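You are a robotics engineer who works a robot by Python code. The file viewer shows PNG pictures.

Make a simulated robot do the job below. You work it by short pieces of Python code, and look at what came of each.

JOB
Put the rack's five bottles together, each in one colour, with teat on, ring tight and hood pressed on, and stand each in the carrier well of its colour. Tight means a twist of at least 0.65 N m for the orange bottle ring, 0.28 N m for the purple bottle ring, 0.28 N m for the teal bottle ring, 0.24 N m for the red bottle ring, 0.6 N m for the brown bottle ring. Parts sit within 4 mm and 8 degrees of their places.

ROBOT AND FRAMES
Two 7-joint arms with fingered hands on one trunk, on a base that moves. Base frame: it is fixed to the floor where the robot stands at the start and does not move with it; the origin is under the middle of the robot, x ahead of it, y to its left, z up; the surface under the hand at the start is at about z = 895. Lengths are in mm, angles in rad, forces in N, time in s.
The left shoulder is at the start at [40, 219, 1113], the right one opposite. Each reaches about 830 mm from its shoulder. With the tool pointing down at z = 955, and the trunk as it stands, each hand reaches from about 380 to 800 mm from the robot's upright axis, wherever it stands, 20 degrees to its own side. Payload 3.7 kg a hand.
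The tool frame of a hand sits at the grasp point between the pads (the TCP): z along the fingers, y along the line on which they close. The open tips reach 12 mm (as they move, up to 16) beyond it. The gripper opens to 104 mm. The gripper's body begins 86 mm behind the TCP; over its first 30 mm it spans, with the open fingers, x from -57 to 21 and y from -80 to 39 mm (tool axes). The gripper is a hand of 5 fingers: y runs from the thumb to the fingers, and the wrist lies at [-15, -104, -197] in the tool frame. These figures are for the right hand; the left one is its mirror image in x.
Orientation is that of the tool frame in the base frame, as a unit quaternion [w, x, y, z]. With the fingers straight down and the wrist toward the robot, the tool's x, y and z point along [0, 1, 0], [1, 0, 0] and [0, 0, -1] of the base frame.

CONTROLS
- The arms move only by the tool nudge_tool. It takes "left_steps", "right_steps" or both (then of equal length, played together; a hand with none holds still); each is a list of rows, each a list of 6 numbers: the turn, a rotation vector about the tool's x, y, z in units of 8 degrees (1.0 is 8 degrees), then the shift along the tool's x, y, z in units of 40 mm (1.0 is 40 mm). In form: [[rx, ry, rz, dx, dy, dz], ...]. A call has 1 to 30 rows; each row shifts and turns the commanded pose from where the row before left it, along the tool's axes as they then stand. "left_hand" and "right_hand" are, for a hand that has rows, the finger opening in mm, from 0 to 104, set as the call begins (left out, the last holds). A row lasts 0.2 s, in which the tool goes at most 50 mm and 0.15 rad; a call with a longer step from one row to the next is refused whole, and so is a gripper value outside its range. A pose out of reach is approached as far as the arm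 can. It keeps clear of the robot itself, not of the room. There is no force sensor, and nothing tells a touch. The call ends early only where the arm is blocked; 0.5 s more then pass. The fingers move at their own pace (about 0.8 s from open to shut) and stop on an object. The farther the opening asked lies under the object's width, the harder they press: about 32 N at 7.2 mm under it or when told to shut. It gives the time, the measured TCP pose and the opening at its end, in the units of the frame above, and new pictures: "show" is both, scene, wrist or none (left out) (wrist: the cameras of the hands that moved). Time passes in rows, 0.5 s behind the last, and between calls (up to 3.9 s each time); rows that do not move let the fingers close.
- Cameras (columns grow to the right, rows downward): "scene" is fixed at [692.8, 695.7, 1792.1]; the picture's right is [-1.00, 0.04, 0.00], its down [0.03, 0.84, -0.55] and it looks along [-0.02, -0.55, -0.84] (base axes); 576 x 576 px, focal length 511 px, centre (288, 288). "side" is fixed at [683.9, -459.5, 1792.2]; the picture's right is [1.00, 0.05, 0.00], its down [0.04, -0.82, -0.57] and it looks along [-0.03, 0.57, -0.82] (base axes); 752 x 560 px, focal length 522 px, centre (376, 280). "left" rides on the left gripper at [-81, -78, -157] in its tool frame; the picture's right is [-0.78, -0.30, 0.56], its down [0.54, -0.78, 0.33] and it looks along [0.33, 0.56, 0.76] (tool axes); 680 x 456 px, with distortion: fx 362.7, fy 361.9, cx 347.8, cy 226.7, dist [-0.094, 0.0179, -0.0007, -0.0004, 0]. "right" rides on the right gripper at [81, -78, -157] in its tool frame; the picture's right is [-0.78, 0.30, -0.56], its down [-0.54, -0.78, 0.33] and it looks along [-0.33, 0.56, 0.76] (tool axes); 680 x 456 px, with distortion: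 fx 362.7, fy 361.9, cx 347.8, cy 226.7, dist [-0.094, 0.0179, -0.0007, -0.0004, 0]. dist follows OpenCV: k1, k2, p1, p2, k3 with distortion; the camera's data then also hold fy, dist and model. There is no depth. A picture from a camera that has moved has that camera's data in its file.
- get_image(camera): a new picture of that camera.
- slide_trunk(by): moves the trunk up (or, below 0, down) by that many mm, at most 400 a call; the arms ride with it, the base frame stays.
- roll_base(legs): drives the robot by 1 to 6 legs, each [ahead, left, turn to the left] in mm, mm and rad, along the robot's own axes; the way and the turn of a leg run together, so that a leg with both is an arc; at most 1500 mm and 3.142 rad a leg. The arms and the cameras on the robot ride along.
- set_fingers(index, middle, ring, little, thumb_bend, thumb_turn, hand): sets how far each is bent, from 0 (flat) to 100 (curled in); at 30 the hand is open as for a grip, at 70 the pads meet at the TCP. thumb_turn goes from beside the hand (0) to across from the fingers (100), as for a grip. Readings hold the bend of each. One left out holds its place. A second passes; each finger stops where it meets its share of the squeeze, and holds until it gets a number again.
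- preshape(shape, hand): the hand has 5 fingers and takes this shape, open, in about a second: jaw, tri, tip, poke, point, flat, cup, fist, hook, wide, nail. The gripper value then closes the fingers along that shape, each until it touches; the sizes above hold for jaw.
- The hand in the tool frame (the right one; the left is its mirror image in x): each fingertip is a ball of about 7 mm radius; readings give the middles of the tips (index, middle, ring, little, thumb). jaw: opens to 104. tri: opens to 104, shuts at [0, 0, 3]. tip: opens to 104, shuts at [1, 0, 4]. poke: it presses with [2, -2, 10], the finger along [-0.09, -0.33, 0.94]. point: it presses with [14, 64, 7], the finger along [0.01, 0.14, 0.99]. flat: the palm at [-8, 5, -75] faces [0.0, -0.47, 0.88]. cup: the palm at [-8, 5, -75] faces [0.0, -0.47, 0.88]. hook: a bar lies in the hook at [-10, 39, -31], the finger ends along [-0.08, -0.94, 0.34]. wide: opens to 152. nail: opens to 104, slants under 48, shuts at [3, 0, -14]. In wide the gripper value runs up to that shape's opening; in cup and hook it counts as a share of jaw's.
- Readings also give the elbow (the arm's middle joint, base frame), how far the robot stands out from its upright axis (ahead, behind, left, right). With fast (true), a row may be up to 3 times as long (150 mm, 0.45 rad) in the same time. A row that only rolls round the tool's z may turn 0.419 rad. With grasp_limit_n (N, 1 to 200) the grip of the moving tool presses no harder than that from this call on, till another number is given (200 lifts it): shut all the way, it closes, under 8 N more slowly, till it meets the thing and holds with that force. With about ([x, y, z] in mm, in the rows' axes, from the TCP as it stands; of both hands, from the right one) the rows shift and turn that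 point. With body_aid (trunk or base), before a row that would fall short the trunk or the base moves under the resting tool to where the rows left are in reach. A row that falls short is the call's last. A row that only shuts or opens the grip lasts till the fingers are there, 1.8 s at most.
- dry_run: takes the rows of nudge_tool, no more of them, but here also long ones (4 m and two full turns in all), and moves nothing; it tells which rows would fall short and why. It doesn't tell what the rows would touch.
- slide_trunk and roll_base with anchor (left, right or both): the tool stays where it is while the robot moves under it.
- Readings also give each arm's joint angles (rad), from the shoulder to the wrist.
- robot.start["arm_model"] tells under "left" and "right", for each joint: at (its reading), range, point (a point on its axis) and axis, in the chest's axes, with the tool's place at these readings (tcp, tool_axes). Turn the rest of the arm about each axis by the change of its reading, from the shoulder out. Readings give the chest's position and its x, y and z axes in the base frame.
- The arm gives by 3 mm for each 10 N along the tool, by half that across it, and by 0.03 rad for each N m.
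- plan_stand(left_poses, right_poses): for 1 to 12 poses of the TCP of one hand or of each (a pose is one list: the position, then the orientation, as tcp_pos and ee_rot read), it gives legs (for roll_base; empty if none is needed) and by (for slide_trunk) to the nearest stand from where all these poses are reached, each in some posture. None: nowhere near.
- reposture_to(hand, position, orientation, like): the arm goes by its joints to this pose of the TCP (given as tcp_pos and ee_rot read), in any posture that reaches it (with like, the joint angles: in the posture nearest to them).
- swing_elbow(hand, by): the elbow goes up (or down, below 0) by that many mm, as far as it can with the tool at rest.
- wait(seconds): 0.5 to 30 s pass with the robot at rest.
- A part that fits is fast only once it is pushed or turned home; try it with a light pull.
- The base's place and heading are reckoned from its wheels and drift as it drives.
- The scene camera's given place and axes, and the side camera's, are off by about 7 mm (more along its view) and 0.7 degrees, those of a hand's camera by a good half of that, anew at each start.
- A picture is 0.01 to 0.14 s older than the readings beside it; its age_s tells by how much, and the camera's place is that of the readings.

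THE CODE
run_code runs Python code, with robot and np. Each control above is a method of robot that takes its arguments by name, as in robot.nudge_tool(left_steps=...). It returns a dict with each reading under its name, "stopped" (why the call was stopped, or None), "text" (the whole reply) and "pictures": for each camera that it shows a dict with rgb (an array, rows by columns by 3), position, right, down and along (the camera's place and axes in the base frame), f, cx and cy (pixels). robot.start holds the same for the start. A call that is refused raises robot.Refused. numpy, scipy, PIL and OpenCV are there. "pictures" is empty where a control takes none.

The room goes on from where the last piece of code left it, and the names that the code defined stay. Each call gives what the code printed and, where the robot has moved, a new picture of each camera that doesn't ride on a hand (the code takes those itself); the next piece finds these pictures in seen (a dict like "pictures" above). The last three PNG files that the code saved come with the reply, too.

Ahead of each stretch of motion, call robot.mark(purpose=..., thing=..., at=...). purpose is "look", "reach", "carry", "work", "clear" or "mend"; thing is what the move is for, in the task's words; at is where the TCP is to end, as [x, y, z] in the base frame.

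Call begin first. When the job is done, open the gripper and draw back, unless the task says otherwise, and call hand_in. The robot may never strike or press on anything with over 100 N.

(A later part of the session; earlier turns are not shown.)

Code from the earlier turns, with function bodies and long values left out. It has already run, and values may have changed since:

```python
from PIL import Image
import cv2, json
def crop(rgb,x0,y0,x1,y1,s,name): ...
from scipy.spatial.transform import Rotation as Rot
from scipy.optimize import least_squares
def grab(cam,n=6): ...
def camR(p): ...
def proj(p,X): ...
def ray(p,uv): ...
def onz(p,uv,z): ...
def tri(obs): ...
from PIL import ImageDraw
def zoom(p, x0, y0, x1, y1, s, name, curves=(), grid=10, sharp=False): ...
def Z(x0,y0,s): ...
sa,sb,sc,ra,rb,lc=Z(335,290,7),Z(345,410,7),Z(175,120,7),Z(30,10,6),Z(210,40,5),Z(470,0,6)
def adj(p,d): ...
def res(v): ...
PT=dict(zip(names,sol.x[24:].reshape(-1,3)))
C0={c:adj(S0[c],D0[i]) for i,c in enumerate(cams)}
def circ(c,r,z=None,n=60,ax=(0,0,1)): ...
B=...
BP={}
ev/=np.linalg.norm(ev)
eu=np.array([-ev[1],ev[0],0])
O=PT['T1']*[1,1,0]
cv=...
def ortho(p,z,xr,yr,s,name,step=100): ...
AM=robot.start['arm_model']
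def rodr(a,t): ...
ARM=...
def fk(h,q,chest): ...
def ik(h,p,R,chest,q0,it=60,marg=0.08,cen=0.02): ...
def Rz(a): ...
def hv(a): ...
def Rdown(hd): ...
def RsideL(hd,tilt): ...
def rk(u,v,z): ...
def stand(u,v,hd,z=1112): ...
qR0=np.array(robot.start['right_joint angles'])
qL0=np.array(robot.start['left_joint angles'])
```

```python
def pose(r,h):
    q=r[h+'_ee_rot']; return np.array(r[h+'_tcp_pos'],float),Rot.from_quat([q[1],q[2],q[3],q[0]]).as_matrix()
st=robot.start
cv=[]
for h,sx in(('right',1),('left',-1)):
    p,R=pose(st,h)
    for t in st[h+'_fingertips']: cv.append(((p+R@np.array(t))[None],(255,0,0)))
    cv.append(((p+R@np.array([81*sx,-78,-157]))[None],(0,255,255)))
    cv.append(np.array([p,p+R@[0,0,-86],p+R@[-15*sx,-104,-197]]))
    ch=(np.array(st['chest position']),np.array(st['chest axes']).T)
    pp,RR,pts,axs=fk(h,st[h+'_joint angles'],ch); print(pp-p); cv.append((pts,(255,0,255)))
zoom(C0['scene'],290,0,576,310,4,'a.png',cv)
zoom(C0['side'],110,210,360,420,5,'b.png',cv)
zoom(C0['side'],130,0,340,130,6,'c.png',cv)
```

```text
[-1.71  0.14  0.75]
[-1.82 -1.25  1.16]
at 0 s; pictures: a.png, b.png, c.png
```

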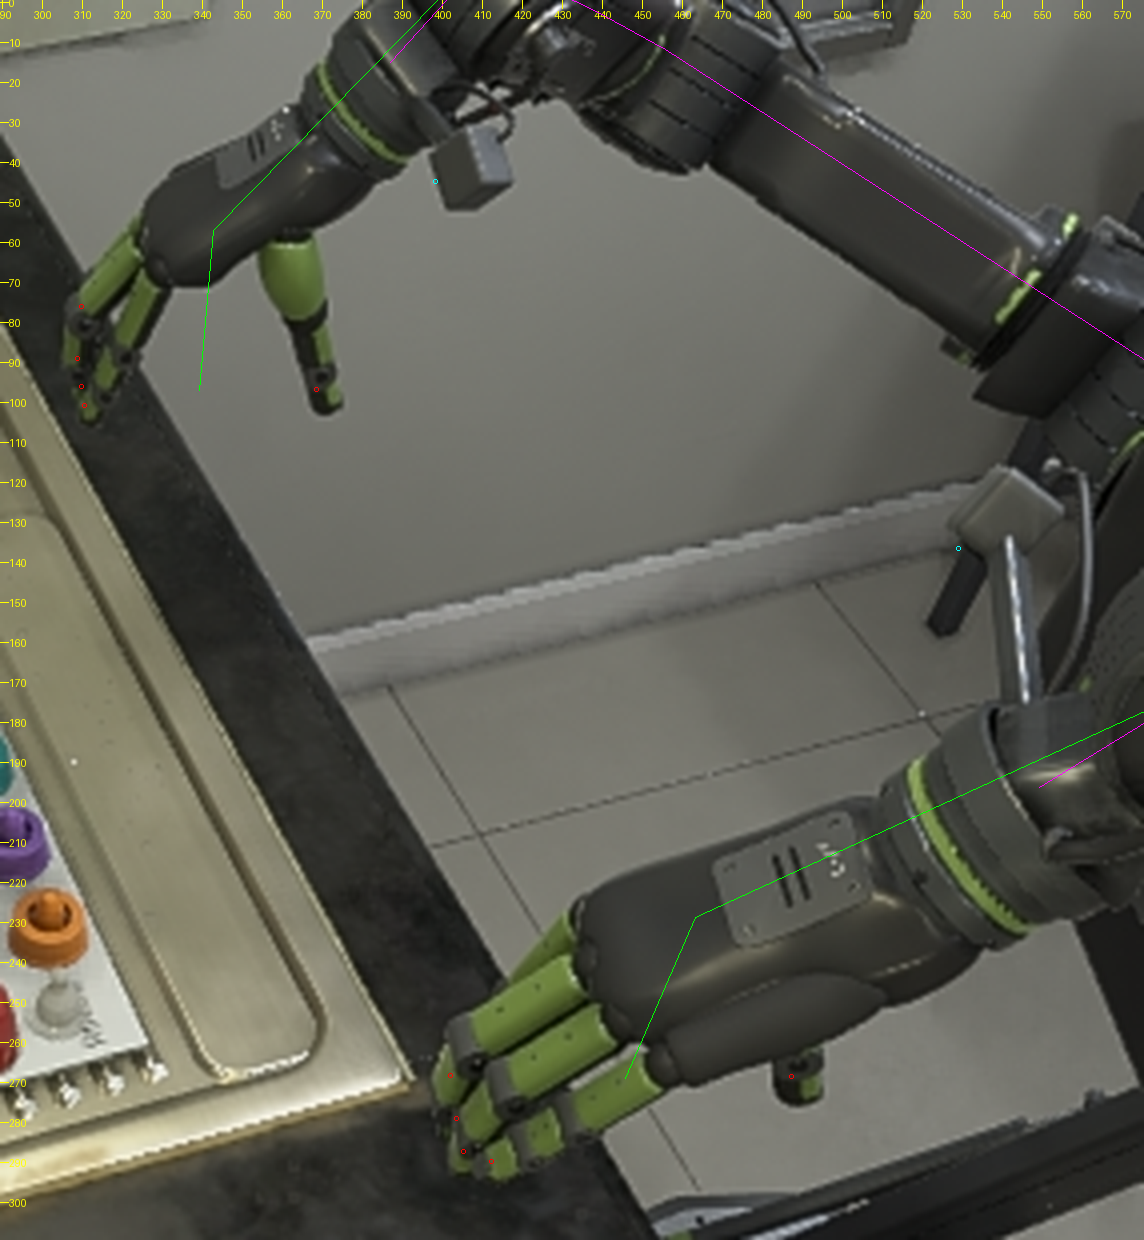

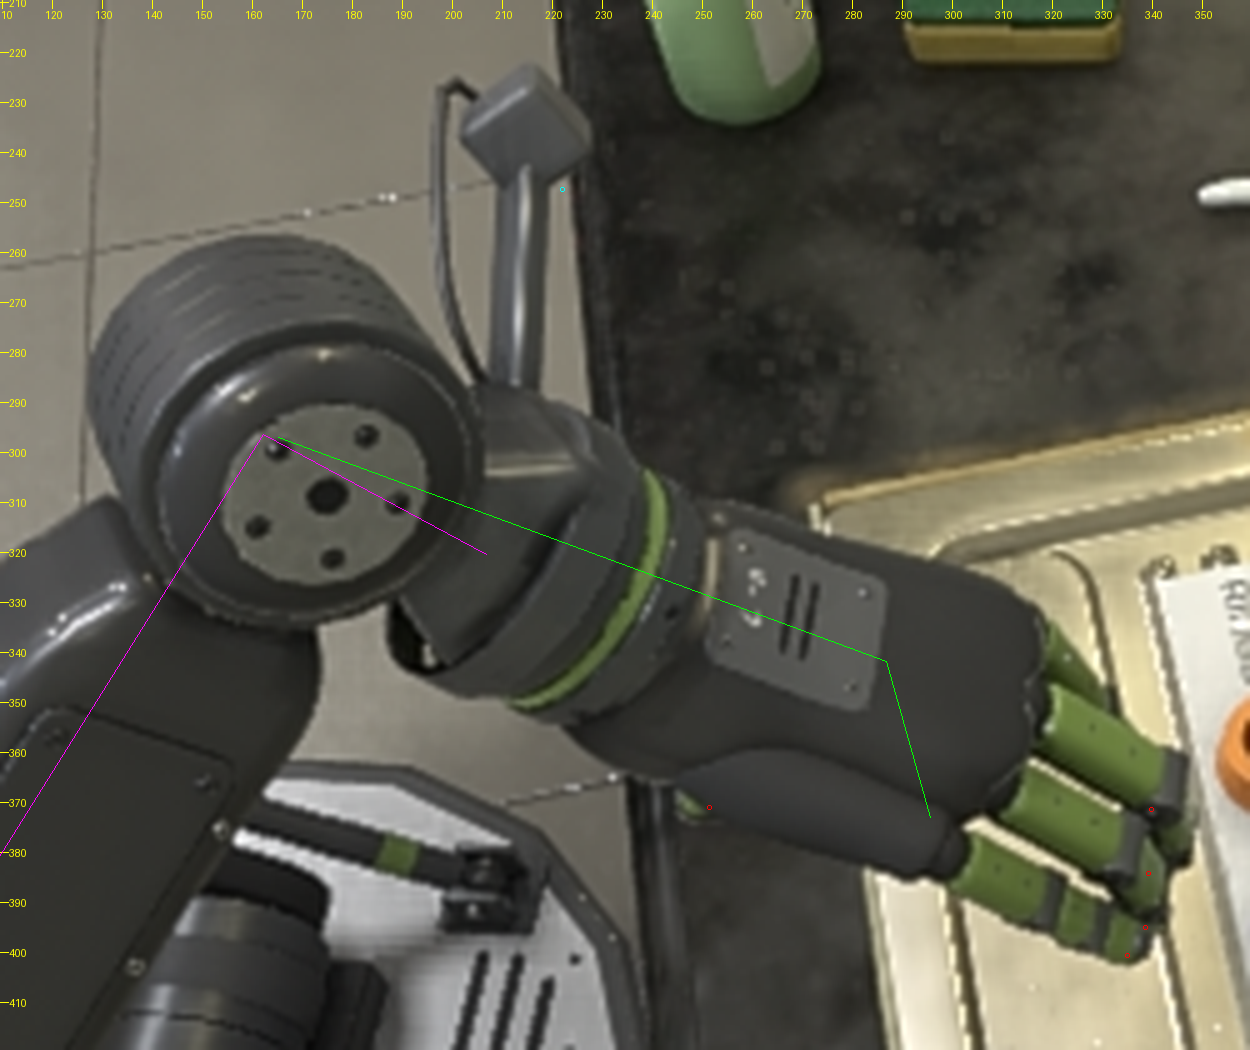

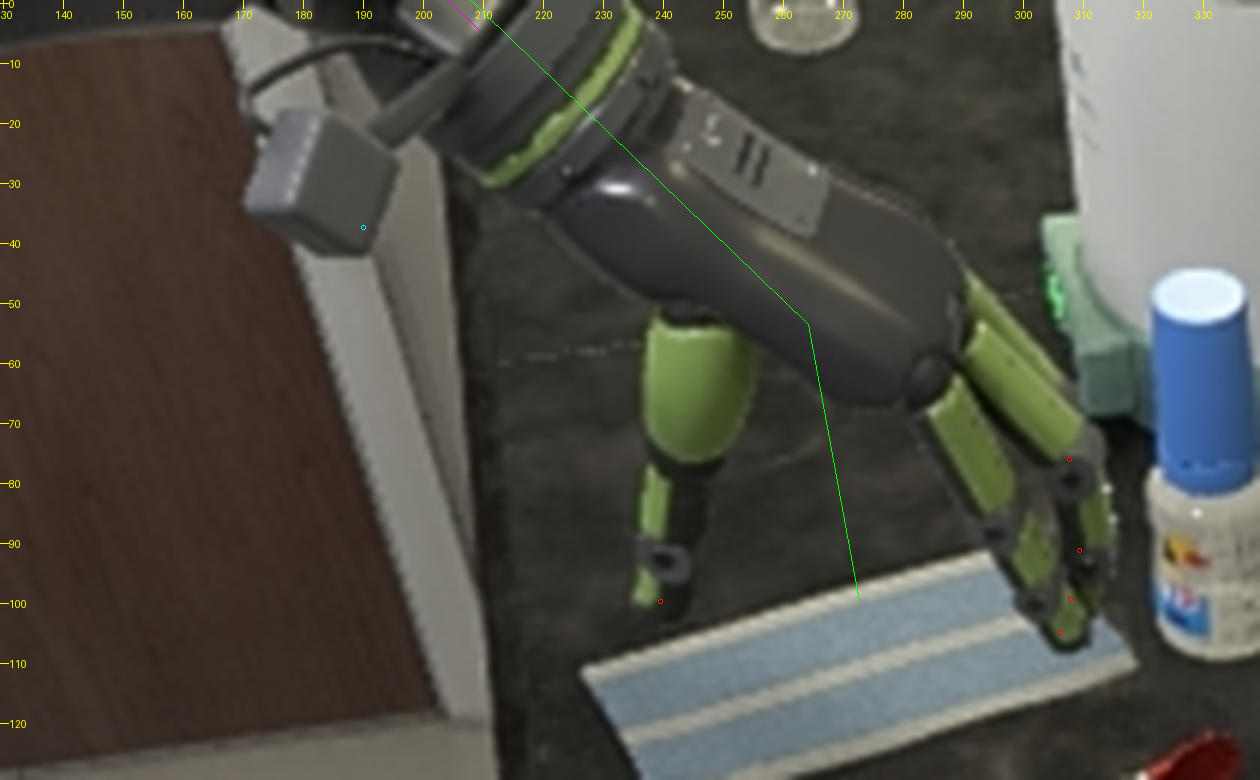

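```python
def enh(p,g=2.2):
    q=dict(p); f=p['f32'].astype(np.float32); b=cv2.GaussianBlur(f,(0,0),6); b2=cv2.GaussianBlur(f,(0,0),1.2)
    q['rgb']=np.clip(b+(f-b)*g+(f-b2)*1.0,0,255).astype(np.uint8); return q
bo=rk(116,0,0)
cv=[circ(bo,27.5,999),circ(bo,27.5,982),circ(bo,27.5,956),(circ(bo,27.5,930),(255,0,0)),(circ(bo,18,905),(0,0,255))]
def row(ims,name):
    W=sum(i.width for i in ims);H=max(i.height for i in ims); o=Image.new('RGB',(W,H)); x=0
    for i in ims: o.paste(i,(x,0)); x+=i.width
    o.save(name)
row([zoom(enh(C0['left']),500,0,600,80,7,None),zoom(enh(C0['left']),500,0,600,80,7,None,cv)],'a.png')
row([zoom(enh(C0['right']),155,15,245,120,8,None),zoom(enh(C0['right']),155,15,245,120,8,None,cv)],'b.png')
row([zoom(enh(C0['scene']),155,85,200,140,12,None),zoom(enh(C0['scene']),205,210,250,265,12,None,cv)],'c.png')
```

```text
at 0 s; pictures: a.png, b.png, c.png
```

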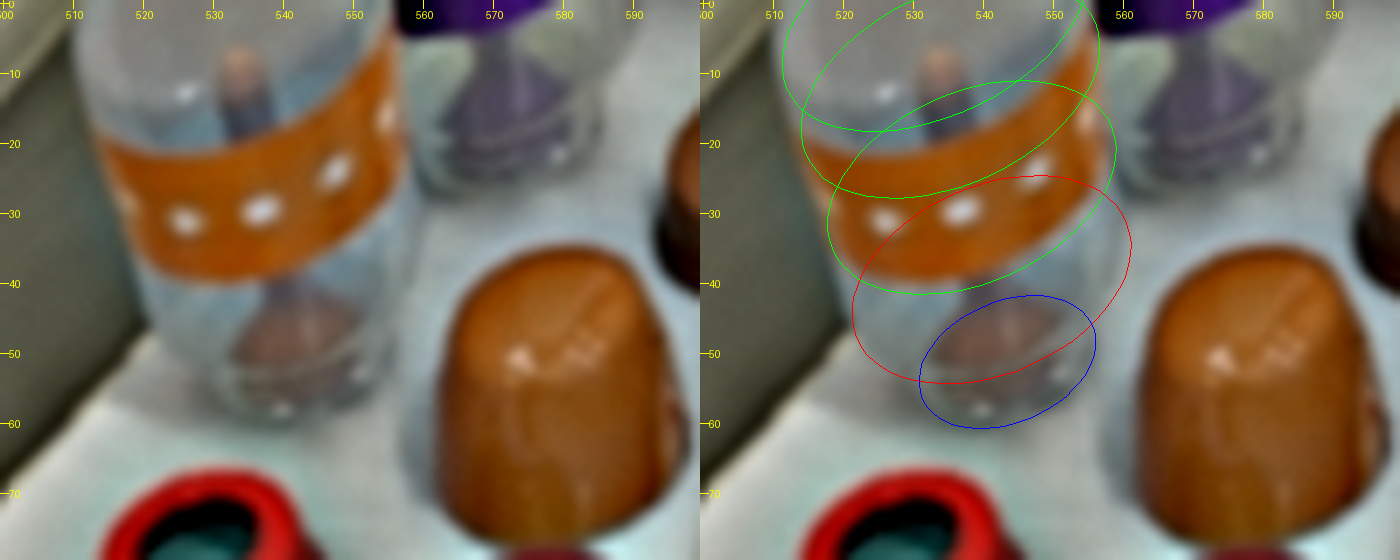

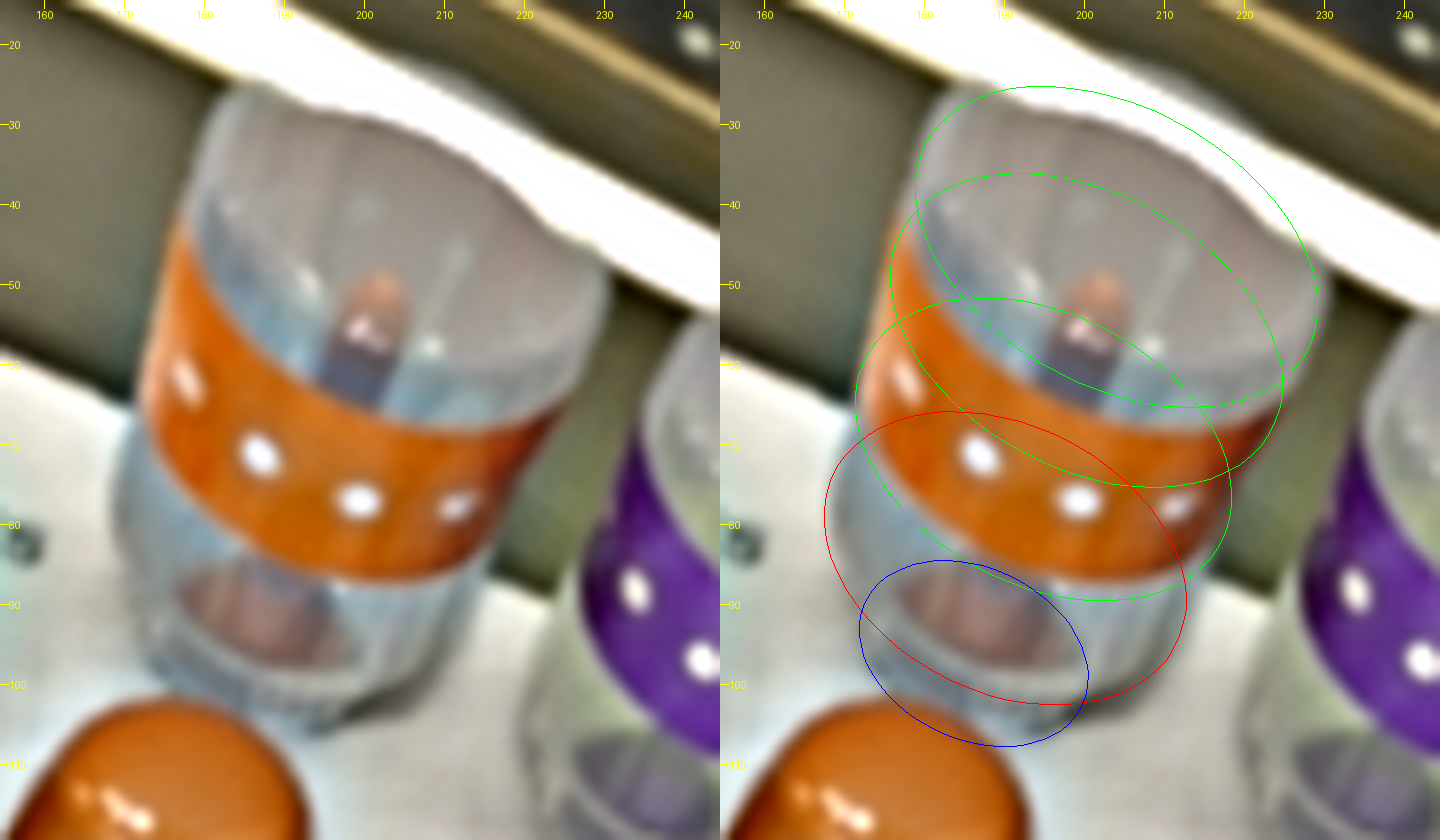

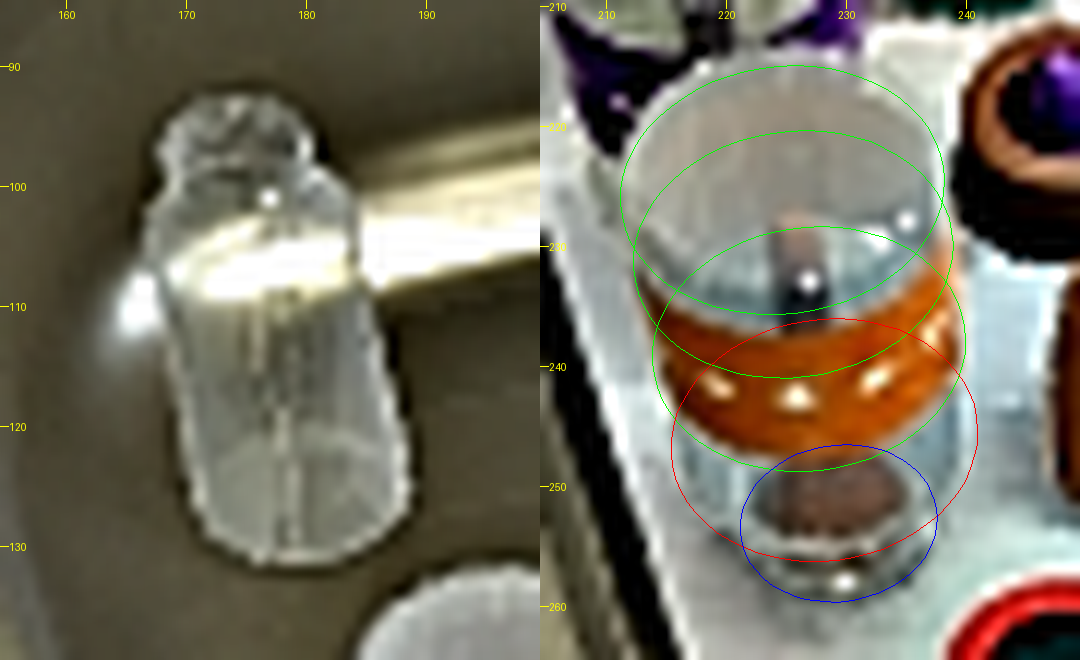

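```python
import time
def margin(h,q): rg=ARM[h]['rg']; return np.min(np.r_[q-rg[:,0],rg[:,1]-q])
seedsR=[np.array(s) for s in ([1.5,.6,-1.3,1.2,-1.9,1.2,-2.4],[1.5,.6,-1.3,1.2,1.2,-1.2,.6],[1.0,.5,-.6,1.2,.8,-1.0,.3],[1,.5,-.6,1.2,-2.3,1.0,-2.6])]
mir=np.array([1,1,-1,1,-1,1,-1])
print('mirror test',fk('left',qR0*mir,(np.zeros(3),np.eye(3)))[0],fk('right',qR0,(np.zeros(3),np.eye(3)))[0])
seedsL=[s*mir for s in seedsR]+[np.array([1.2,.5,.6,1.,0,.3,0]),np.array([1.2,.5,.6,1.,-1,-.5,1]),np.array([1.2,.5,.6,1.,1,.5,-1])]
t0=time.time()
for st_ in [(105,130,12),(105,130,8)]:
    ch=stand(*st_); print('stand',st_,ch[0])
    for n,p,R in [('bot br',rk(116,262,978),Rdown(16)),('bot or',rk(116,0,978),Rdown(16)),('ring red',rk(90,-59,917),Rdown(40))]:
        q,e1,e2,pts=ik('right',p,R,ch,seedsR[1]); print('  R',n,q,round(e1,1),round(e2,2),'elbow',pts[3].round())
    for n,hd,t in [('brown',-13,30),('red',-13,30),('red',-25,30),('orange',-25,30)]:
        p=PT['w_'+n]*[1,1,0]+[0,0,967]
        for s in seedsL[:2]+seedsL[4:5]:
            q,e1,e2,pts=ik('left',p,RsideL(hd,t),ch,s); print('  L',n,hd,t,q,round(e1,1),round(e2,2),'elbow',pts[3].round())
print(time.time()-t0)
```

```text
mirror test [242.46 697.83 -60.26] [ 560.51 -170.49   45.75]
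stand (105, 130, 12) [ 137.28  -95.29 1112.  ]
  R bot br [ 1.53  0.57 -1.21  0.91  1.18 -1.19  0.24] 0.1 0.0 elbow [ 523. -398. 1109.]
  R bot or [ 1.57  0.12 -1.32  0.91  0.99 -1.28  0.73] 0.1 0.0 elbow [ 534. -253. 1119.]
  R ring red [ 1.45  0.11 -1.32  0.99  1.1  -1.1   0.4 ] 0.1 0.0 elbow [ 532. -253. 1080.]
  L brown -13 30 [ 1.71 -0.22  2.49  0.67  2.78 -0.08  2.36] 1.6 0.01 elbow [ 445.  135. 1142.]
  L brown -13 30 [ 1.21 -0.2   0.61  0.65 -0.81 -0.59  1.41] 0.0 0.0 elbow [ 432.  138. 1019.]
  L brown -13 30 [ 1.2  -0.19  0.55  0.65 -0.78 -0.6   1.44] 0.0 0.0 elbow [ 432.  141. 1017.]
  L red -13 30 [ 1.74 -0.21  2.32  0.86  2.35  0.16  2.9 ] 0.0 0.0 elbow [ 444.  139. 1153.]
  L red -13 30 [ 1.2  -0.23  0.88  0.86 -0.64 -0.61  0.96] 0.1 0.0 elbow [ 430.  132. 1012.]
  L red -13 30 [ 1.17 -0.2   0.77  0.86 -0.59 -0.64  1.02] 0.0 0.0 elbow [ 427.  139. 1004.]
  L red -25 30 [ 1.68 -0.15  2.17  0.8   2.36  0.44  2.92] 0.0 0.0 elbow [ 444.  161. 1137.]
  L red -25 30 [ 1.52 -0.21  1.71  0.8  -0.62 -0.56  0.07] 0.1 0.0 elbow [ 446.  144. 1094.]
  L red -25 30 [ 1.28 -0.17  1.07  0.8  -0.35 -0.68  0.46] 0.0 0.0 elbow [ 435.  153. 1032.]
  L orange -25 30 [1.58 0.16 1.88 0.8  2.55 0.84 2.89] 0.0 0.0 elbow [ 418.  258. 1110.]
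  L orange -25 30 [ 1.46  0.14  1.6   0.8  -0.39 -0.9  -0.1 ] 0.1 0.0 elbow [ 418.  253. 1078.]
  L orange -25 30 [ 1.22  0.2   1.02  0.8   0.02 -0.95  0.22] 0.0 0.0 elbow [ 398.  266. 1018.]
stand (105, 130, 8) [ 137.28  -95.29 1112.  ]
  R bot br [ 1.55  0.43 -1.21  0.77  1.19 -1.16  0.17] 0.1 0.0 elbow [ 515. -381. 1114.]
  R bot or [ 1.58 -0.02 -1.3   0.77  0.99 -1.25  0.65] 0.1 0.0 elbow [ 516. -238. 1121.]
  R ring red [ 1.45 -0.01 -1.3   0.86  1.11 -1.08  0.32] 0.1 0.0 elbow [ 515. -241. 1081.]
  L brown -13 30 [ 1.76 -0.2   2.44  0.81  2.31  0.01  2.88] 0.0 0.0 elbow [ 459.  119. 1157.]
  L brown -13 30 [ 1.19 -0.22  0.78  0.81 -0.79 -0.6   1.22] 0.0 0.0 elbow [ 445.  111. 1010.]
  L brown -13 30 [ 1.18 -0.21  0.74  0.81 -0.78 -0.61  1.24] 0.0 0.0 elbow [ 444.  114. 1008.]
  L red -13 30 [ 1.73 -0.22  2.19  0.99  2.47  0.26  2.89] 0.1 0.0 elbow [ 460.  118. 1152.]
  L red -13 30 [ 1.25 -0.26  1.12  0.99 -0.65 -0.6   0.73] 0.0 0.0 elbow [ 449.  105. 1025.]
  L red -13 30 [ 1.19 -0.22  0.97  0.99 -0.6  -0.64  0.83] 0.0 0.0 elbow [ 445.  114. 1009.]
  L red -25 30 [ 1.68 -0.14  2.08  0.93  2.48  0.53  2.87] 0.0 0.0 elbow [ 461.  142. 1137.]
  L red -25 30 [ 1.45 -0.2   1.55  0.93 -0.5  -0.67  0.1 ] 0.1 0.0 elbow [ 460.  127. 1076.]
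  L red -25 30 [ 1.33 -0.18  1.28  0.93 -0.39 -0.72  0.29] 0.0 0.0 elbow [ 455.  131. 1044.]
  L orange -25 30 [1.6  0.2  1.9  0.9  2.56 0.9  2.83] 0.1 0.0 elbow [ 437.  251. 1117.]
  L orange -25 30 [ 1.45  0.18  1.59  0.9  -0.36 -0.97 -0.13] 0.1 0.0 elbow [ 438.  243. 1075.]
  L orange -25 30 [ 1.18  0.25  1.04  0.9   0.05 -1.02  0.22] 0.0 0.0 elbow [ 413.  259. 1006.]
0.32045793533325195
at 0 s; pictures: none, as the robot has not moved
```

```python
def seg(a,b,ra,rb=None,n=None):
    a=np.array(a,float);b=np.array(b,float);rb=ra if rb is None else rb
    n=n or max(2,int(np.linalg.norm(b-a)/(0.6*min(ra,rb)))+1)
    t=np.linspace(0,1,n)[:,None]; return np.c_[a+(b-a)*t,ra+(rb-ra)*t]
MCP=np.array([[13,20,-70],[-7,24,-72],[-28,20,-73],[-47,14,-76]],float)
def tips_jaw(w):
    f=(104-w)/104; o=np.array([[6,59,3],[-11,59,4],[-28,60,0],[-43,57,-19],[0,-60,2]],float); s=np.array([[6,7,4],[-11,7,4],[-27,8,0],[-42,10,-12],[0,-8,3]],float)
    return o+(s-o)*f
def handS(h,tips,body=True):
    tips=np.array(tips,float); S=[]
    for i in range(4):
        a,b=MCP[i],tips[i]; d=b-a; L=np.linalg.norm(d); n=np.array([0,d[2],-d[1]]); n/=np.linalg.norm(n)
        tot=86 if i<3 else 76
        bow=np.sqrt(max(0,(tot/2)**2-(L/2)**2))*0.75
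        pip=a+d*.5+n*bow; dip=a+d*.8+n*bow*.55
        S+=[seg(a,pip,10,9),seg(pip,dip,9,8),seg(dip,b,8,7.5)]
    t=tips[4]; tb=np.array([3,-36,-88.]); tm=tb+(t-tb)*.52+[0,-4-(60+t[1])*.2,0]
    S+=[seg(tb,tm,17,12),seg(tm,t,11,7.5)]
    if body:
        for i in range(4): S.append(seg(MCP[i]+[-1.5*(1.5-i),-4,-4],[2-11.5*i,-42,-115],15,20))
        S+=[seg([-15,-55,-132],[-15,-72,-154],38),seg([-15,-71,-153],[87,-89,-172],7),np.array([[87,-89,-172,21]]),np.array([[-15,-104,-197,56]])]
    S=np.vstack(S)
    if h=='left': S[:,0]*=-1
    return S
def xf(S,p,R): return np.c_[S[:,:3]@R.T+p,S[:,3]]
def armS(pts): return np.vstack([seg(pts[1],pts[3],58),seg(pts[3],pts[5],55,45)])
def dSS(A,B_):
    d=np.linalg.norm(A[:,None,:3]-B_[None,:,:3],axis=2)-A[:,None,3]-B_[None,:,3]; return d.min()
def dcyl(S,c,r,z0,z1,r1=None):
    r1=r if r1 is None else r1
    rad=np.linalg.norm(S[:,:2]-np.array(c[:2]),axis=1); zz=np.clip(S[:,2],z0,z1); rr=r+(r1-r)*(zz-z0)/(z1-z0)
    return (np.hypot(np.maximum(rad-rr,0),S[:,2]-zz)-S[:,3]).min()
disp,e=tri([(C0['scene'],(474,319)),(C0['side'],(242,163)),(C0['left'],(491,431))]); print('dispenser top',disp,e)
p,R=pose(st,'right'); Sx=xf(handS('right',st['right_fingertips']),p,R)
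pl,Rl=pose(st,'left'); Sl=xf(handS('left',np.array(st['left_fingertips'])*[-1,1,1]),pl,Rl)
def sph(p_,S): return [circ(s[:3],s[3],ax=s[:3]-p_['position'],n=16) for s in S]
zoom(C0['scene'],290,0,576,310,4,'a.png',sph(C0['scene'],np.vstack([Sx,Sl])))
zoom(C0['side'],130,0,340,130,6,'c.png',sph(C0['side'],Sl))
```

```text
dispenser top [ 384.51  303.19 1080.01] [0.024619630442786054, 0.20212476474317148, 0.6675421837504061]
at 0 s; pictures: a.png, c.png
```

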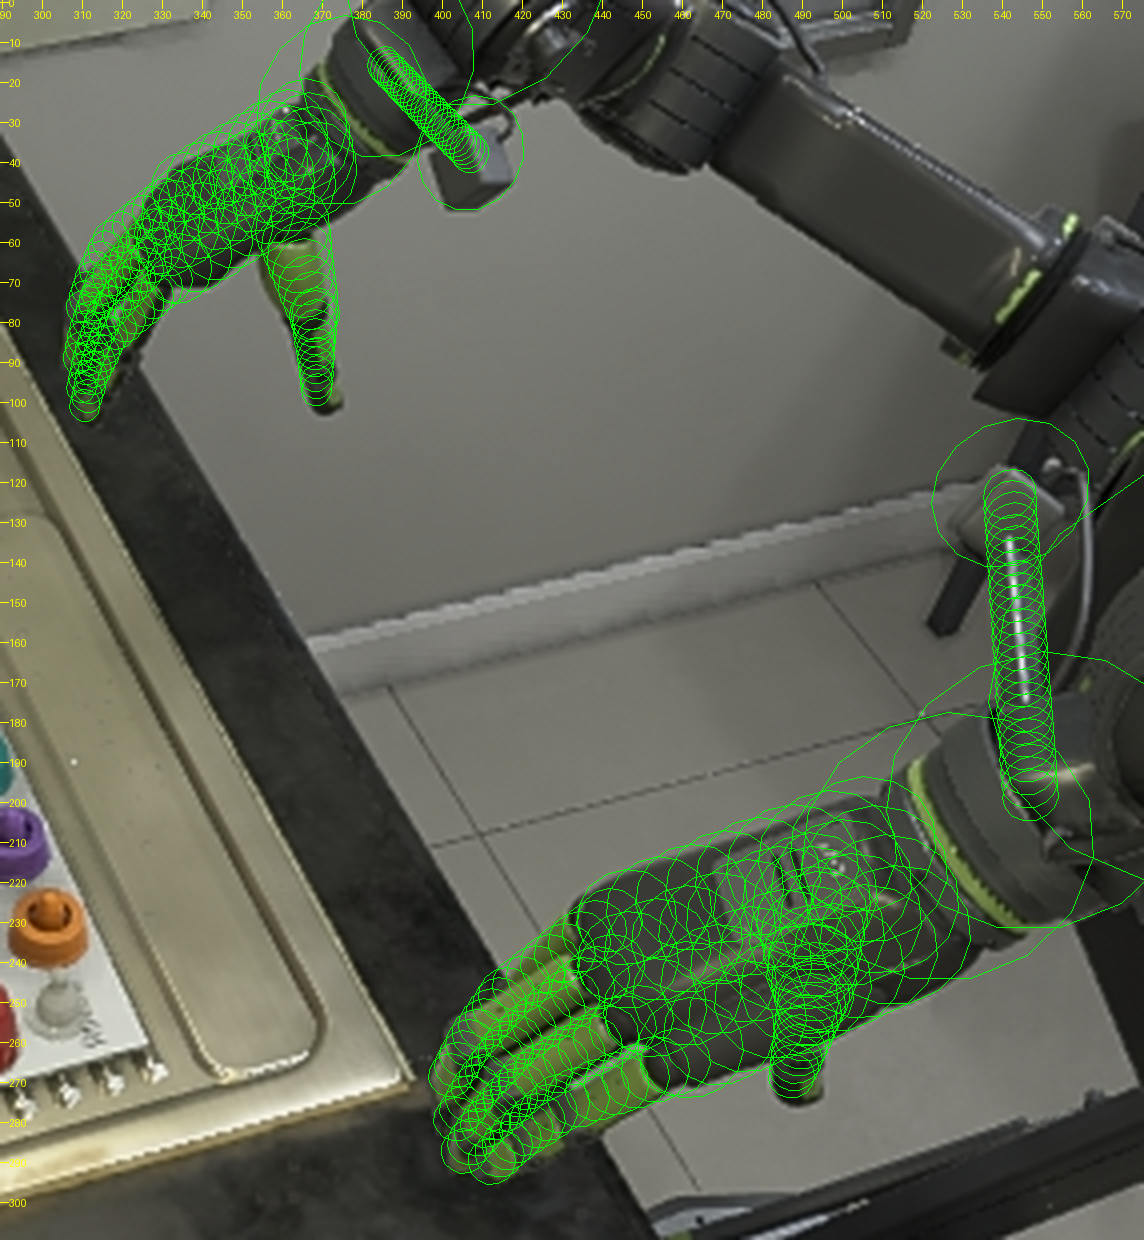

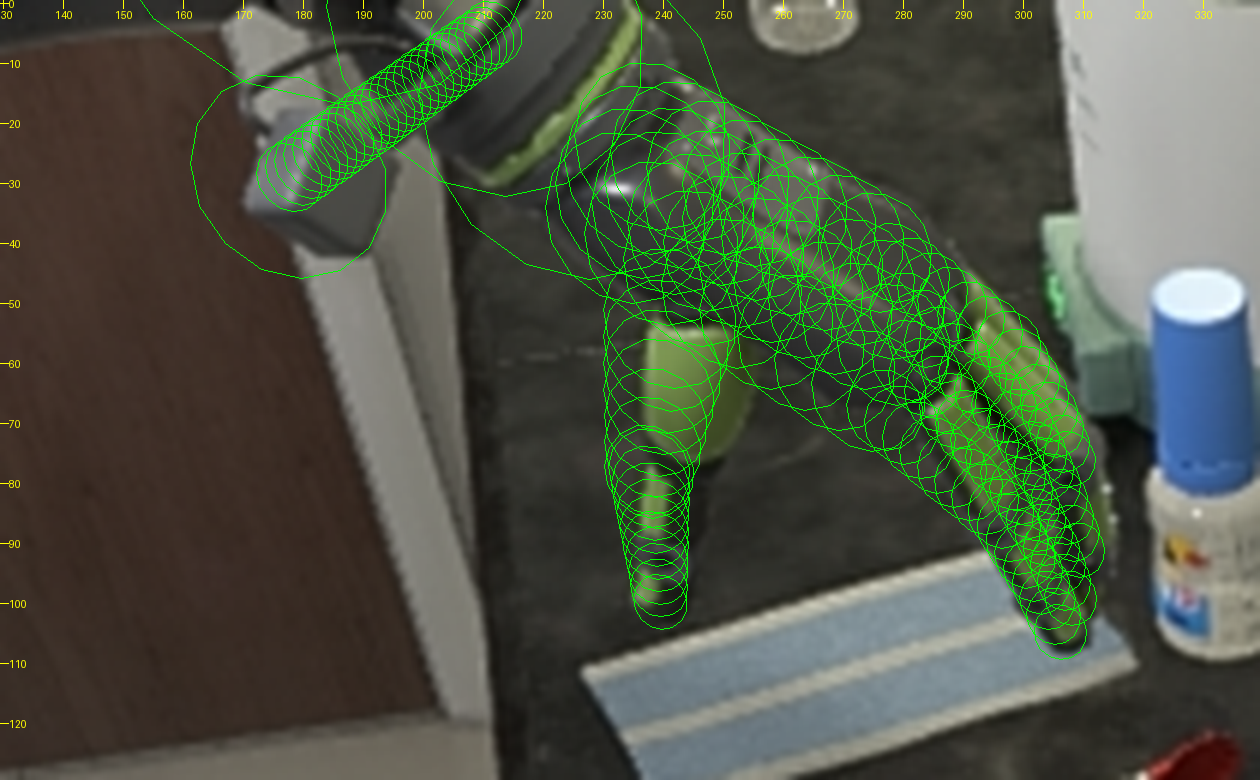

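```python
def handS(h,tips,body=True):
    tips=np.array(tips,float); S=[]
    for i in range(4):
        a,b=MCP[i],tips[i]; d=b-a; L=np.linalg.norm(d); n=np.array([0,d[2],-d[1]]); n/=np.linalg.norm(n)
        tot=88 if i<3 else 78
        bow=np.sqrt(max(0,(tot/2)**2-(L/2)**2))*0.7
        pip=a+d*.52+n*bow; dip=a+d*.8+n*bow*.55
        S+=[seg(a,pip,10,9,5),seg(pip,dip,9,8,4),seg(dip,b,8,7.5,4)]
    t=tips[4]; tb=np.array([3,-30,-84.]); tm=tb+(t-tb)*.52+[0,-3-(60+t[1])*.2,0]
    S+=[seg(tb,tm,16,12,5),seg(tm,t,10,7.5,7)]
    if body:
        for i in range(4): S.append(seg(MCP[i]+[-1.5*(1.5-i),-4,-4],[2-11.5*i,-42,-115],15,20,5))
        S+=[seg([-15,-55,-132],[-15,-72,-154],38),seg([20,-77,-160],[87,-89,-172],7,n=6),np.array([[86,-87,-169,20]]),np.array([[-15,-104,-197,56]])]
    S=np.vstack(S)
    if h=='left': S[:,0]*=-1
    return S
def ikel(h,p,R,chest,q0,ze,it=80):
    # IK with the elbow pulled toward height ze
    m=ARM[h]; lo=m['rg'][:,0]+.08; hi=m['rg'][:,1]-.08
    def f(q):
        pp,RR,pts,_=fk(h,q,chest); return np.r_[(p-pp),300*Rot.from_matrix(R@RR.T).as_rotvec(),0.03*(pts[3,2]-ze)]
    s=least_squares(f,np.clip(q0,lo+1e-6,hi-1e-6),bounds=(lo,hi),max_nfev=it); pp,RR,pts,_=fk(h,s.x,chest)
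    return s.x,np.linalg.norm(s.fun[:6]),pts
DISP=np.array([384.5,303,0])
def ddisp(S): return min(dcyl(S,DISP,33,895,1030),dcyl(S,DISP+[12,8,0],32,1030,1082))
sL=np.array([1.45,0,1.6,.9,-.4,-.8,0]); sR=seedsR[1]
for st_ in [(110,130,10,1215),(110,130,6,1215),(110,160,6,1215)]:
    ch=stand(*st_); print('stand',st_,ch[0])
    for n,p,R in [('bot br',rk(116,262,980),Rdown(16)),('bot or',rk(116,0,980),Rdown(25)),('ring red',rk(90,-59,917),Rdown(40))]:
        q,e1,pts=ikel('right',p,R,ch,sR,1200); print('  R',n,q,round(e1,1),'elbow',pts[3].round())
    for n,hd,t in [('brown',-5,35),('red',-15,35),('teal',-20,35),('orange',-20,35),('orange',-10,35)]:
        p=PT['w_'+n]*[1,1,0]+[0,0,967]
        for ze in (1170,1230):
            q,e1,pts=ikel('left',p,RsideL(hd,t),ch,sL,ze); print('  L',n,hd,t,q,round(e1,1),'elbow',pts[3].round(),'disp',round(ddisp(armS(pts))))
for t in (20,30,35,45):
    SL=xf(handS('left',tips_jaw(54)),np.array([0,0,58.]),RsideL(-90,t))
    print(t,[(hd,round(dSS(SL,xf(handS('right',tips_jaw(50)),np.array([0,0,95.]),Rdown(hd))))) for hd in range(180,-91,-15)])
```

```text
stand (110, 130, 10, 1215) [ 142.07  -93.89 1215.  ]
  R bot br [ 1.52  0.56 -1.61  0.91  1.38 -0.87  0.32] 0.0 elbow [ 519. -404. 1200.]
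  R bot or [ 1.52  0.12 -1.63  0.91  1.19 -0.95  0.66] 0.0 elbow [ 533. -266. 1200.]
  R ring red [ 1.54  0.02 -1.95  0.89  1.49 -0.66  0.5 ] 0.0 elbow [ 528. -237. 1200.]
  L brown -5 35 [ 1.37 -0.2   1.85  0.35 -2.78 -0.36  2.28] 0.0 elbow [ 452.  139. 1148.] disp 102
  L brown -5 35 [ 1.37 -0.2   1.85  0.35 -2.78 -0.36  2.28] 0.1 elbow [ 452.  138. 1148.] disp 103
  L red -15 35 [ 1.45 -0.2   1.96  0.76 -0.74 -0.23  0.02] 0.0 elbow [ 456.  136. 1170.] disp 104
  L red -15 35 [ 1.6  -0.09  2.49  0.76 -0.18 -0.13 -1.05] 0.0 elbow [ 457.  167. 1209.] disp 105
  L teal -20 35 [ 1.45 -0.1   1.94  0.85 -0.5  -0.48 -0.29] 0.0 elbow [ 453.  169. 1170.] disp 68
  L teal -20 35 [ 1.63  0.04  2.49  0.85 -0.54 -0.36 -0.81] 0.0 elbow [ 450.  206. 1219.] disp 76
  L orange -20 35 [ 1.45  0.17  1.99  0.8  -0.5  -0.68 -0.41] 0.0 elbow [ 431.  251. 1170.] disp 20
  L orange -20 35 [ 1.62  0.3   2.49  0.8  -0.76 -0.54 -0.73] 0.0 elbow [ 419.  283. 1215.] disp 46
  L orange -10 35 [ 1.45  0.05  1.94  0.92 -0.45 -0.53 -0.32] 0.0 elbow [ 443.  216. 1170.] disp 29
  L orange -10 35 [ 1.66  0.21  2.49  0.92 -0.5  -0.4  -0.88] 0.0 elbow [ 431.  257. 1228.] disp 53
stand (110, 130, 6, 1215) [ 142.07  -93.89 1215.  ]
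  R bot br [ 1.52  0.41 -1.62  0.76  1.45 -0.86  0.23] 0.0 elbow [ 511. -386. 1200.]
  R bot or [ 1.52 -0.02 -1.64  0.76  1.26 -0.92  0.57] 0.0 elbow [ 515. -251. 1200.]
  R ring red [ 1.55 -0.12 -2.03  0.75  1.67 -0.63  0.36] 0.0 elbow [ 508. -221. 1200.]
  L brown -5 35 [ 1.43 -0.24  1.97  0.62 -2.78 -0.21  2.18] 0.0 elbow [ 470.  103. 1165.] disp 137
  L brown -5 35 [ 1.43 -0.24  1.97  0.63 -2.78 -0.21  2.18] 0.1 elbow [ 470.  103. 1165.] disp 137
  L red -15 35 [ 1.44 -0.19  1.92  0.89 -0.57 -0.31 -0.1 ] 0.0 elbow [ 471.  117. 1170.] disp 120
  L red -15 35 [ 1.64 -0.05  2.49  0.89 -0.12 -0.21 -1.11] 0.0 elbow [ 473.  157. 1223.] disp 121
  L teal -20 35 [ 1.45 -0.08  1.92  0.96 -0.43 -0.56 -0.33] 0.0 elbow [ 470.  155. 1170.] disp 82
  L teal -20 35 [ 1.66  0.08  2.47  0.96 -0.47 -0.42 -0.89] 0.0 elbow [ 466.  199. 1230.] disp 89
  L orange -20 35 [ 1.44  0.2   1.97  0.9  -0.45 -0.75 -0.43] 0.0 elbow [ 450.  241. 1170.] disp 29
  L orange -20 35 [ 1.66  0.36  2.49  0.9  -0.72 -0.59 -0.82] 0.0 elbow [ 435.  282. 1227.] disp 58
  L orange -10 35 [ 1.45  0.09  1.93  1.01 -0.4  -0.6  -0.35] 0.0 elbow [ 461.  207. 1170.] disp 39
  L orange -10 35 [ 1.66  0.24  2.4   1.01 -0.46 -0.48 -0.85] 0.0 elbow [ 451.  246. 1230.] disp 61
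stand (110, 160, 6, 1215) [ 150.5  -122.68 1215.  ]
  R bot br [ 1.52  0.39 -1.62  0.82  1.38 -0.87  0.34] 0.0 elbow [ 521. -408. 1200.]
  R bot or [ 1.52 -0.1  -1.65  0.69  1.26 -0.92  0.58] 0.0 elbow [ 517. -253. 1200.]
  R ring red [ 1.55 -0.22 -2.11  0.65  1.78 -0.62  0.35] 0.0 elbow [ 506. -219. 1200.]
  L brown -5 35 [ 1.45 -0.2   2.02  0.67 -2.69 -0.15  2.03] 0.0 elbow [ 480.   86. 1170.] disp 157
  L brown -5 35 [ 1.46 -0.2   2.05  0.67 -2.78 -0.14  2.1 ] 0.1 elbow [ 480.   87. 1172.] disp 157
  L red -15 35 [ 1.45 -0.13  1.93  0.88 -0.54 -0.35 -0.16] 0.0 elbow [ 480.  108. 1170.] disp 128
  L red -15 35 [ 1.64  0.01  2.49  0.88 -0.26 -0.24 -1.  ] 0.0 elbow [ 479.  147. 1222.] disp 127
  L teal -20 35 [ 1.45  0.    1.94  0.91 -0.45 -0.58 -0.34] 0.0 elbow [ 475.  151. 1170.] disp 85
  L teal -20 35 [ 1.65  0.16  2.49  0.91 -0.56 -0.44 -0.85] 0.0 elbow [ 469.  193. 1226.] disp 89
  L orange -20 35 [ 1.44  0.31  2.02  0.78 -0.52 -0.73 -0.43] 0.0 elbow [ 445.  243. 1170.] disp 26
  L orange -20 35 [ 1.61  0.44  2.49  0.78 -0.82 -0.59 -0.72] 0.0 elbow [ 430.  274. 1213.] disp 47
  L orange -10 35 [ 1.44  0.19  1.96  0.92 -0.44 -0.59 -0.35] 0.0 elbow [ 461.  207. 1170.] disp 39
  L orange -10 35 [ 1.67  0.35  2.49  0.92 -0.57 -0.45 -0.87] 0.0 elbow [ 445.  249. 1229.] disp 58
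20 [(180, 6), (165, 5), (150, 5), (135, 1), (120, 2), (105, 0), (90, -1), (75, 1), (60, 4), (45, 5), (30, 6), (15, 6), (0, 8), (-15, 11), (-30, 11), (-45, 10), (-60, 12), (-75, 16), (-90, 13)]
30 [(180, -2), (165, -2), (150, -6), (135, -10), (120, -11), (105, -8), (90, -9), (75, -6), (60, -1), (45, -1), (30, 0), (15, 2), (0, 4), (-15, 9), (-30, 5), (-45, 5), (-60, 5), (-75, 10), (-90, 5)]
35 [(180, -5), (165, -5), (150, -10), (135, -13), (120, -16), (105, -14), (90, -12), (75, -10), (60, -6), (45, -5), (30, -4), (15, 0), (0, -1), (-15, 7), (-30, 2), (-45, -4), (-60, -6), (-75, 5), (-90, 0)]
45 [(180, -15), (165, -15), (150, -20), (135, -20), (120, -21), (105, -22), (90, -16), (75, -15), (60, -17), (45, -13), (30, -11), (15, -8), (0, -3), (-15, -3), (-30, -18), (-45, -25), (-60, -18), (-75, -8), (-90, -11)]
at 0 s; pictures: none, as the robot has not moved
```

```python
CH=stand(110,135,7,1218); print(CH[0])
def tips_tri(w):
    t=tips_jaw(w); o=tips_jaw(104); t[2:4]=o[2:4]; return t
def fullS(h,tips,p,R,pts): return np.vstack([xf(handS(h,tips),p,R),armS(pts)[-8:]])
for site in ([500,130,1020],[520,80,1020],[480,180,1040]):
    site=np.array(site,float); print('site',site)
    for hl in (-70,-90,-110):
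        q,e,ptsL=ikel('left',site+[0,0,56],RsideL(hl,30),CH,[1.2,1,1.6,2,0,-.3,0],1200)
        SL=fullS('left',tips_jaw(54),site+[0,0,56],RsideL(hl,30),ptsL)
        print('  L',hl,q,round(e,1),ptsL[3].round(),'disp',round(ddisp(np.vstack([SL,armS(ptsL)]))))
        qq=sR.copy(); out=[]
        for hd in range(30,181,15):
            qq,e,pts=ikel('right',site+[0,0,99],Rdown(hd),CH,qq,1230)
            out.append((hd,round(e),round(dSS(SL,fullS('right',tips_jaw(50),site+[0,0,99],Rdown(hd),pts)))))
            if hl==-70 and hd%45==0: print('     R',hd,qq,pts[3].round())
        print('    ',out)
```

```text
[ 143.48  -98.69 1218.  ]
site [ 500.  130. 1020.]
  L -70 [ 2.08 -0.32  2.33  2.43  2.18  1.9   1.66] 8.7 [ 436.   70. 1356.] disp 34
     R 45 [ 1.59 -0.1  -1.27  1.69  1.05 -1.56  1.05] [ 513. -224. 1230.]
     R 90 [ 1.59  0.   -1.27  1.54  1.52 -1.23  0.09] [ 520. -255. 1230.]
     R 135 [ 1.58 -0.17 -1.23  1.09  1.95 -1.5  -0.93] [ 506. -203. 1230.]
     R 180 [ 1.79 -0.32 -1.57  0.79  2.39 -1.79 -1.79] [ 479. -159. 1283.]
     [(30, 0, -46), (45, 0, -39), (60, 0, -28), (75, 0, -8), (90, 0, 0), (105, 0, -5), (120, 0, -6), (135, 0, -6), (150, 0, -8), (165, 10, -6), (180, 30, 1)]
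  L -90 [ 2.07 -0.25  2.29  2.21  1.88  1.93  1.57] 0.1 [ 439.   94. 1357.] disp 23
     [(30, 0, -26), (45, 0, -15), (60, 0, 1), (75, 0, -2), (90, 0, -6), (105, 0, -6), (120, 0, -7), (135, 0, -6), (150, 0, -4), (165, 10, 1), (180, 30, 2)]
  L -110 [ 2.07 -0.18  2.34  1.94  1.61  1.93  1.53] 0.1 [ 441.  115. 1357.] disp 32
     [(30, 0, -3), (45, 0, 0), (60, 0, -3), (75, 0, -6), (90, 0, -6), (105, 0, -8), (120, 0, -6), (135, 0, -1), (150, 0, 1), (165, 10, 4), (180, 30, 7)]
site [ 520.   80. 1020.]
  L -70 [ 2.19 -0.32  2.49  2.43  2.21  1.77  1.64] 29.3 [ 421.   66. 1382.] disp 41
     R 45 [ 1.59  0.07 -1.27  1.82  1.1  -1.54  1.02] [ 524. -277. 1230.]
     R 90 [ 1.59  0.16 -1.28  1.64  1.59 -1.22  0.04] [ 526. -305. 1230.]
     R 135 [ 1.59 -0.01 -1.25  1.21  2.01 -1.51 -0.95] [ 520. -251. 1230.]
     R 180 [ 1.78 -0.32 -1.58  0.67  2.37 -1.93 -1.87] [ 479. -159. 1280.]
     [(30, 0, -44), (45, 0, -23), (60, 0, 1), (75, 0, 1), (90, 0, 0), (105, 0, -5), (120, 0, -6), (135, 0, -6), (150, 0, -8), (165, 0, -6), (180, 1, 1)]
  L -90 [ 2.19 -0.32  2.49  2.25  1.97  1.77  1.61] 0.9 [ 421.   66. 1382.] disp 27
     [(30, 0, -36), (45, 0, -15), (60, 0, 1), (75, 0, -2), (90, 0, -6), (105, 0, -6), (120, 0, -7), (135, 0, -6), (150, 0, -4), (165, 0, 1), (180, 1, 2)]
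  L -110 [ 2.08 -0.32  2.41  1.97  1.75  1.9   1.61] 0.2 [ 436.   69. 1356.] disp 43
     [(30, 0, -18), (45, 0, 0), (60, 0, -3), (75, 0, -6), (90, 0, -6), (105, 0, -8), (120, 0, -6), (135, 0, -1), (150, 0, 1), (165, 0, 4), (180, 1, 7)]
site [ 480.  180. 1040.]
  L -70 [ 2.13 -0.16  2.18  2.42  1.97  1.93  1.59] 0.1 [ 431.  121. 1376.] disp 17
     R 45 [ 1.58 -0.29 -1.2   1.51  0.98 -1.62  1.01] [ 491. -168. 1230.]
     R 90 [ 1.58 -0.19 -1.19  1.38  1.44 -1.3   0.1 ] [ 504. -198. 1230.]
     R 135 [ 1.76 -0.32 -1.41  0.88  2.2  -1.41 -1.01] [ 480. -159. 1279.]
     R 180 [ 1.84 -0.32 -1.57  0.87  2.46 -1.67 -1.73] [ 475. -159. 1298.]
     [(30, 0, -43), (45, 0, -35), (60, 0, -24), (75, 0, -7), (90, 0, 0), (105, 0, -5), (120, 0, -6), (135, 0, -6), (150, 21, -8), (165, 43, -6), (180, 64, 1)]
  L -90 [ 2.13 -0.08  2.21  2.15  1.69  1.93  1.53] 0.1 [ 429.  147. 1378.] disp 25
     [(30, 0, -20), (45, 0, -8), (60, 0, 1), (75, 0, -2), (90, 0, -6), (105, 0, -6), (120, 0, -7), (135, 0, -6), (150, 21, -4), (165, 43, 1), (180, 64, 2)]
  L -110 [ 2.13 -0.02  2.29  1.89  1.44  1.93  1.51] 0.1 [ 427.  164. 1376.] disp 41
     [(30, 0, 1), (45, 0, 0), (60, 0, -3), (75, 0, -6), (90, 0, -6), (105, 0, -8), (120, 0, -6), (135, 0, -1), (150, 21, 1), (165, 43, 4), (180, 64, 7)]
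at 0 s; pictures: none, as the robot has not moved
```

```python
I0=(np.zeros(3),np.eye(3))
for h in ('left','right'):
    pp,RR,pts,axs=fk(h,np.zeros(7),I0); print(h,pp);print(RR);print(np.c_[pts,axs])
```

```text
left [   4.2   204.07 -829.59]
[[-0.   0.8 -0.6]
 [ 1.   0.   0. ]
 [ 0.  -0.6 -0.8]]
[[  38.    150.      0.7     0.     -1.     -0.  ]
 [  37.98  218.5     0.8     1.      0.      0.  ]
 [  38.17  218.58  -94.38   -0.     -0.      1.  ]
 [  58.51  218.71 -316.33    0.     -1.     -0.  ]
 [  38.71  218.76 -410.08   -0.     -0.      1.  ]
 [  39.06  218.95 -609.14    0.     -1.     -0.  ]
 [  39.23  218.98 -664.16   -0.     -0.      1.  ]]
right [   4.27 -204.26 -829.92]
[[-0.   0.8 -0.6]
 [ 1.   0.   0. ]
 [ 0.  -0.6 -0.8]]
[[  38.   -151.3     0.6     0.     -1.     -0.  ]
 [  37.94 -219.8     0.58   -1.      0.     -0.  ]
 [  38.08 -219.69  -94.6     0.      0.     -1.  ]
 [  58.53 -219.64 -316.63   -0.     -1.     -0.  ]
 [  38.74 -219.55 -410.3     0.      0.     -1.  ]
 [  39.04 -219.42 -609.43    0.     -1.     -0.  ]
 [  39.2  -219.39 -664.47    0.      0.     -1.  ]]
at 0 s; pictures: none, as the robot has not moved
```

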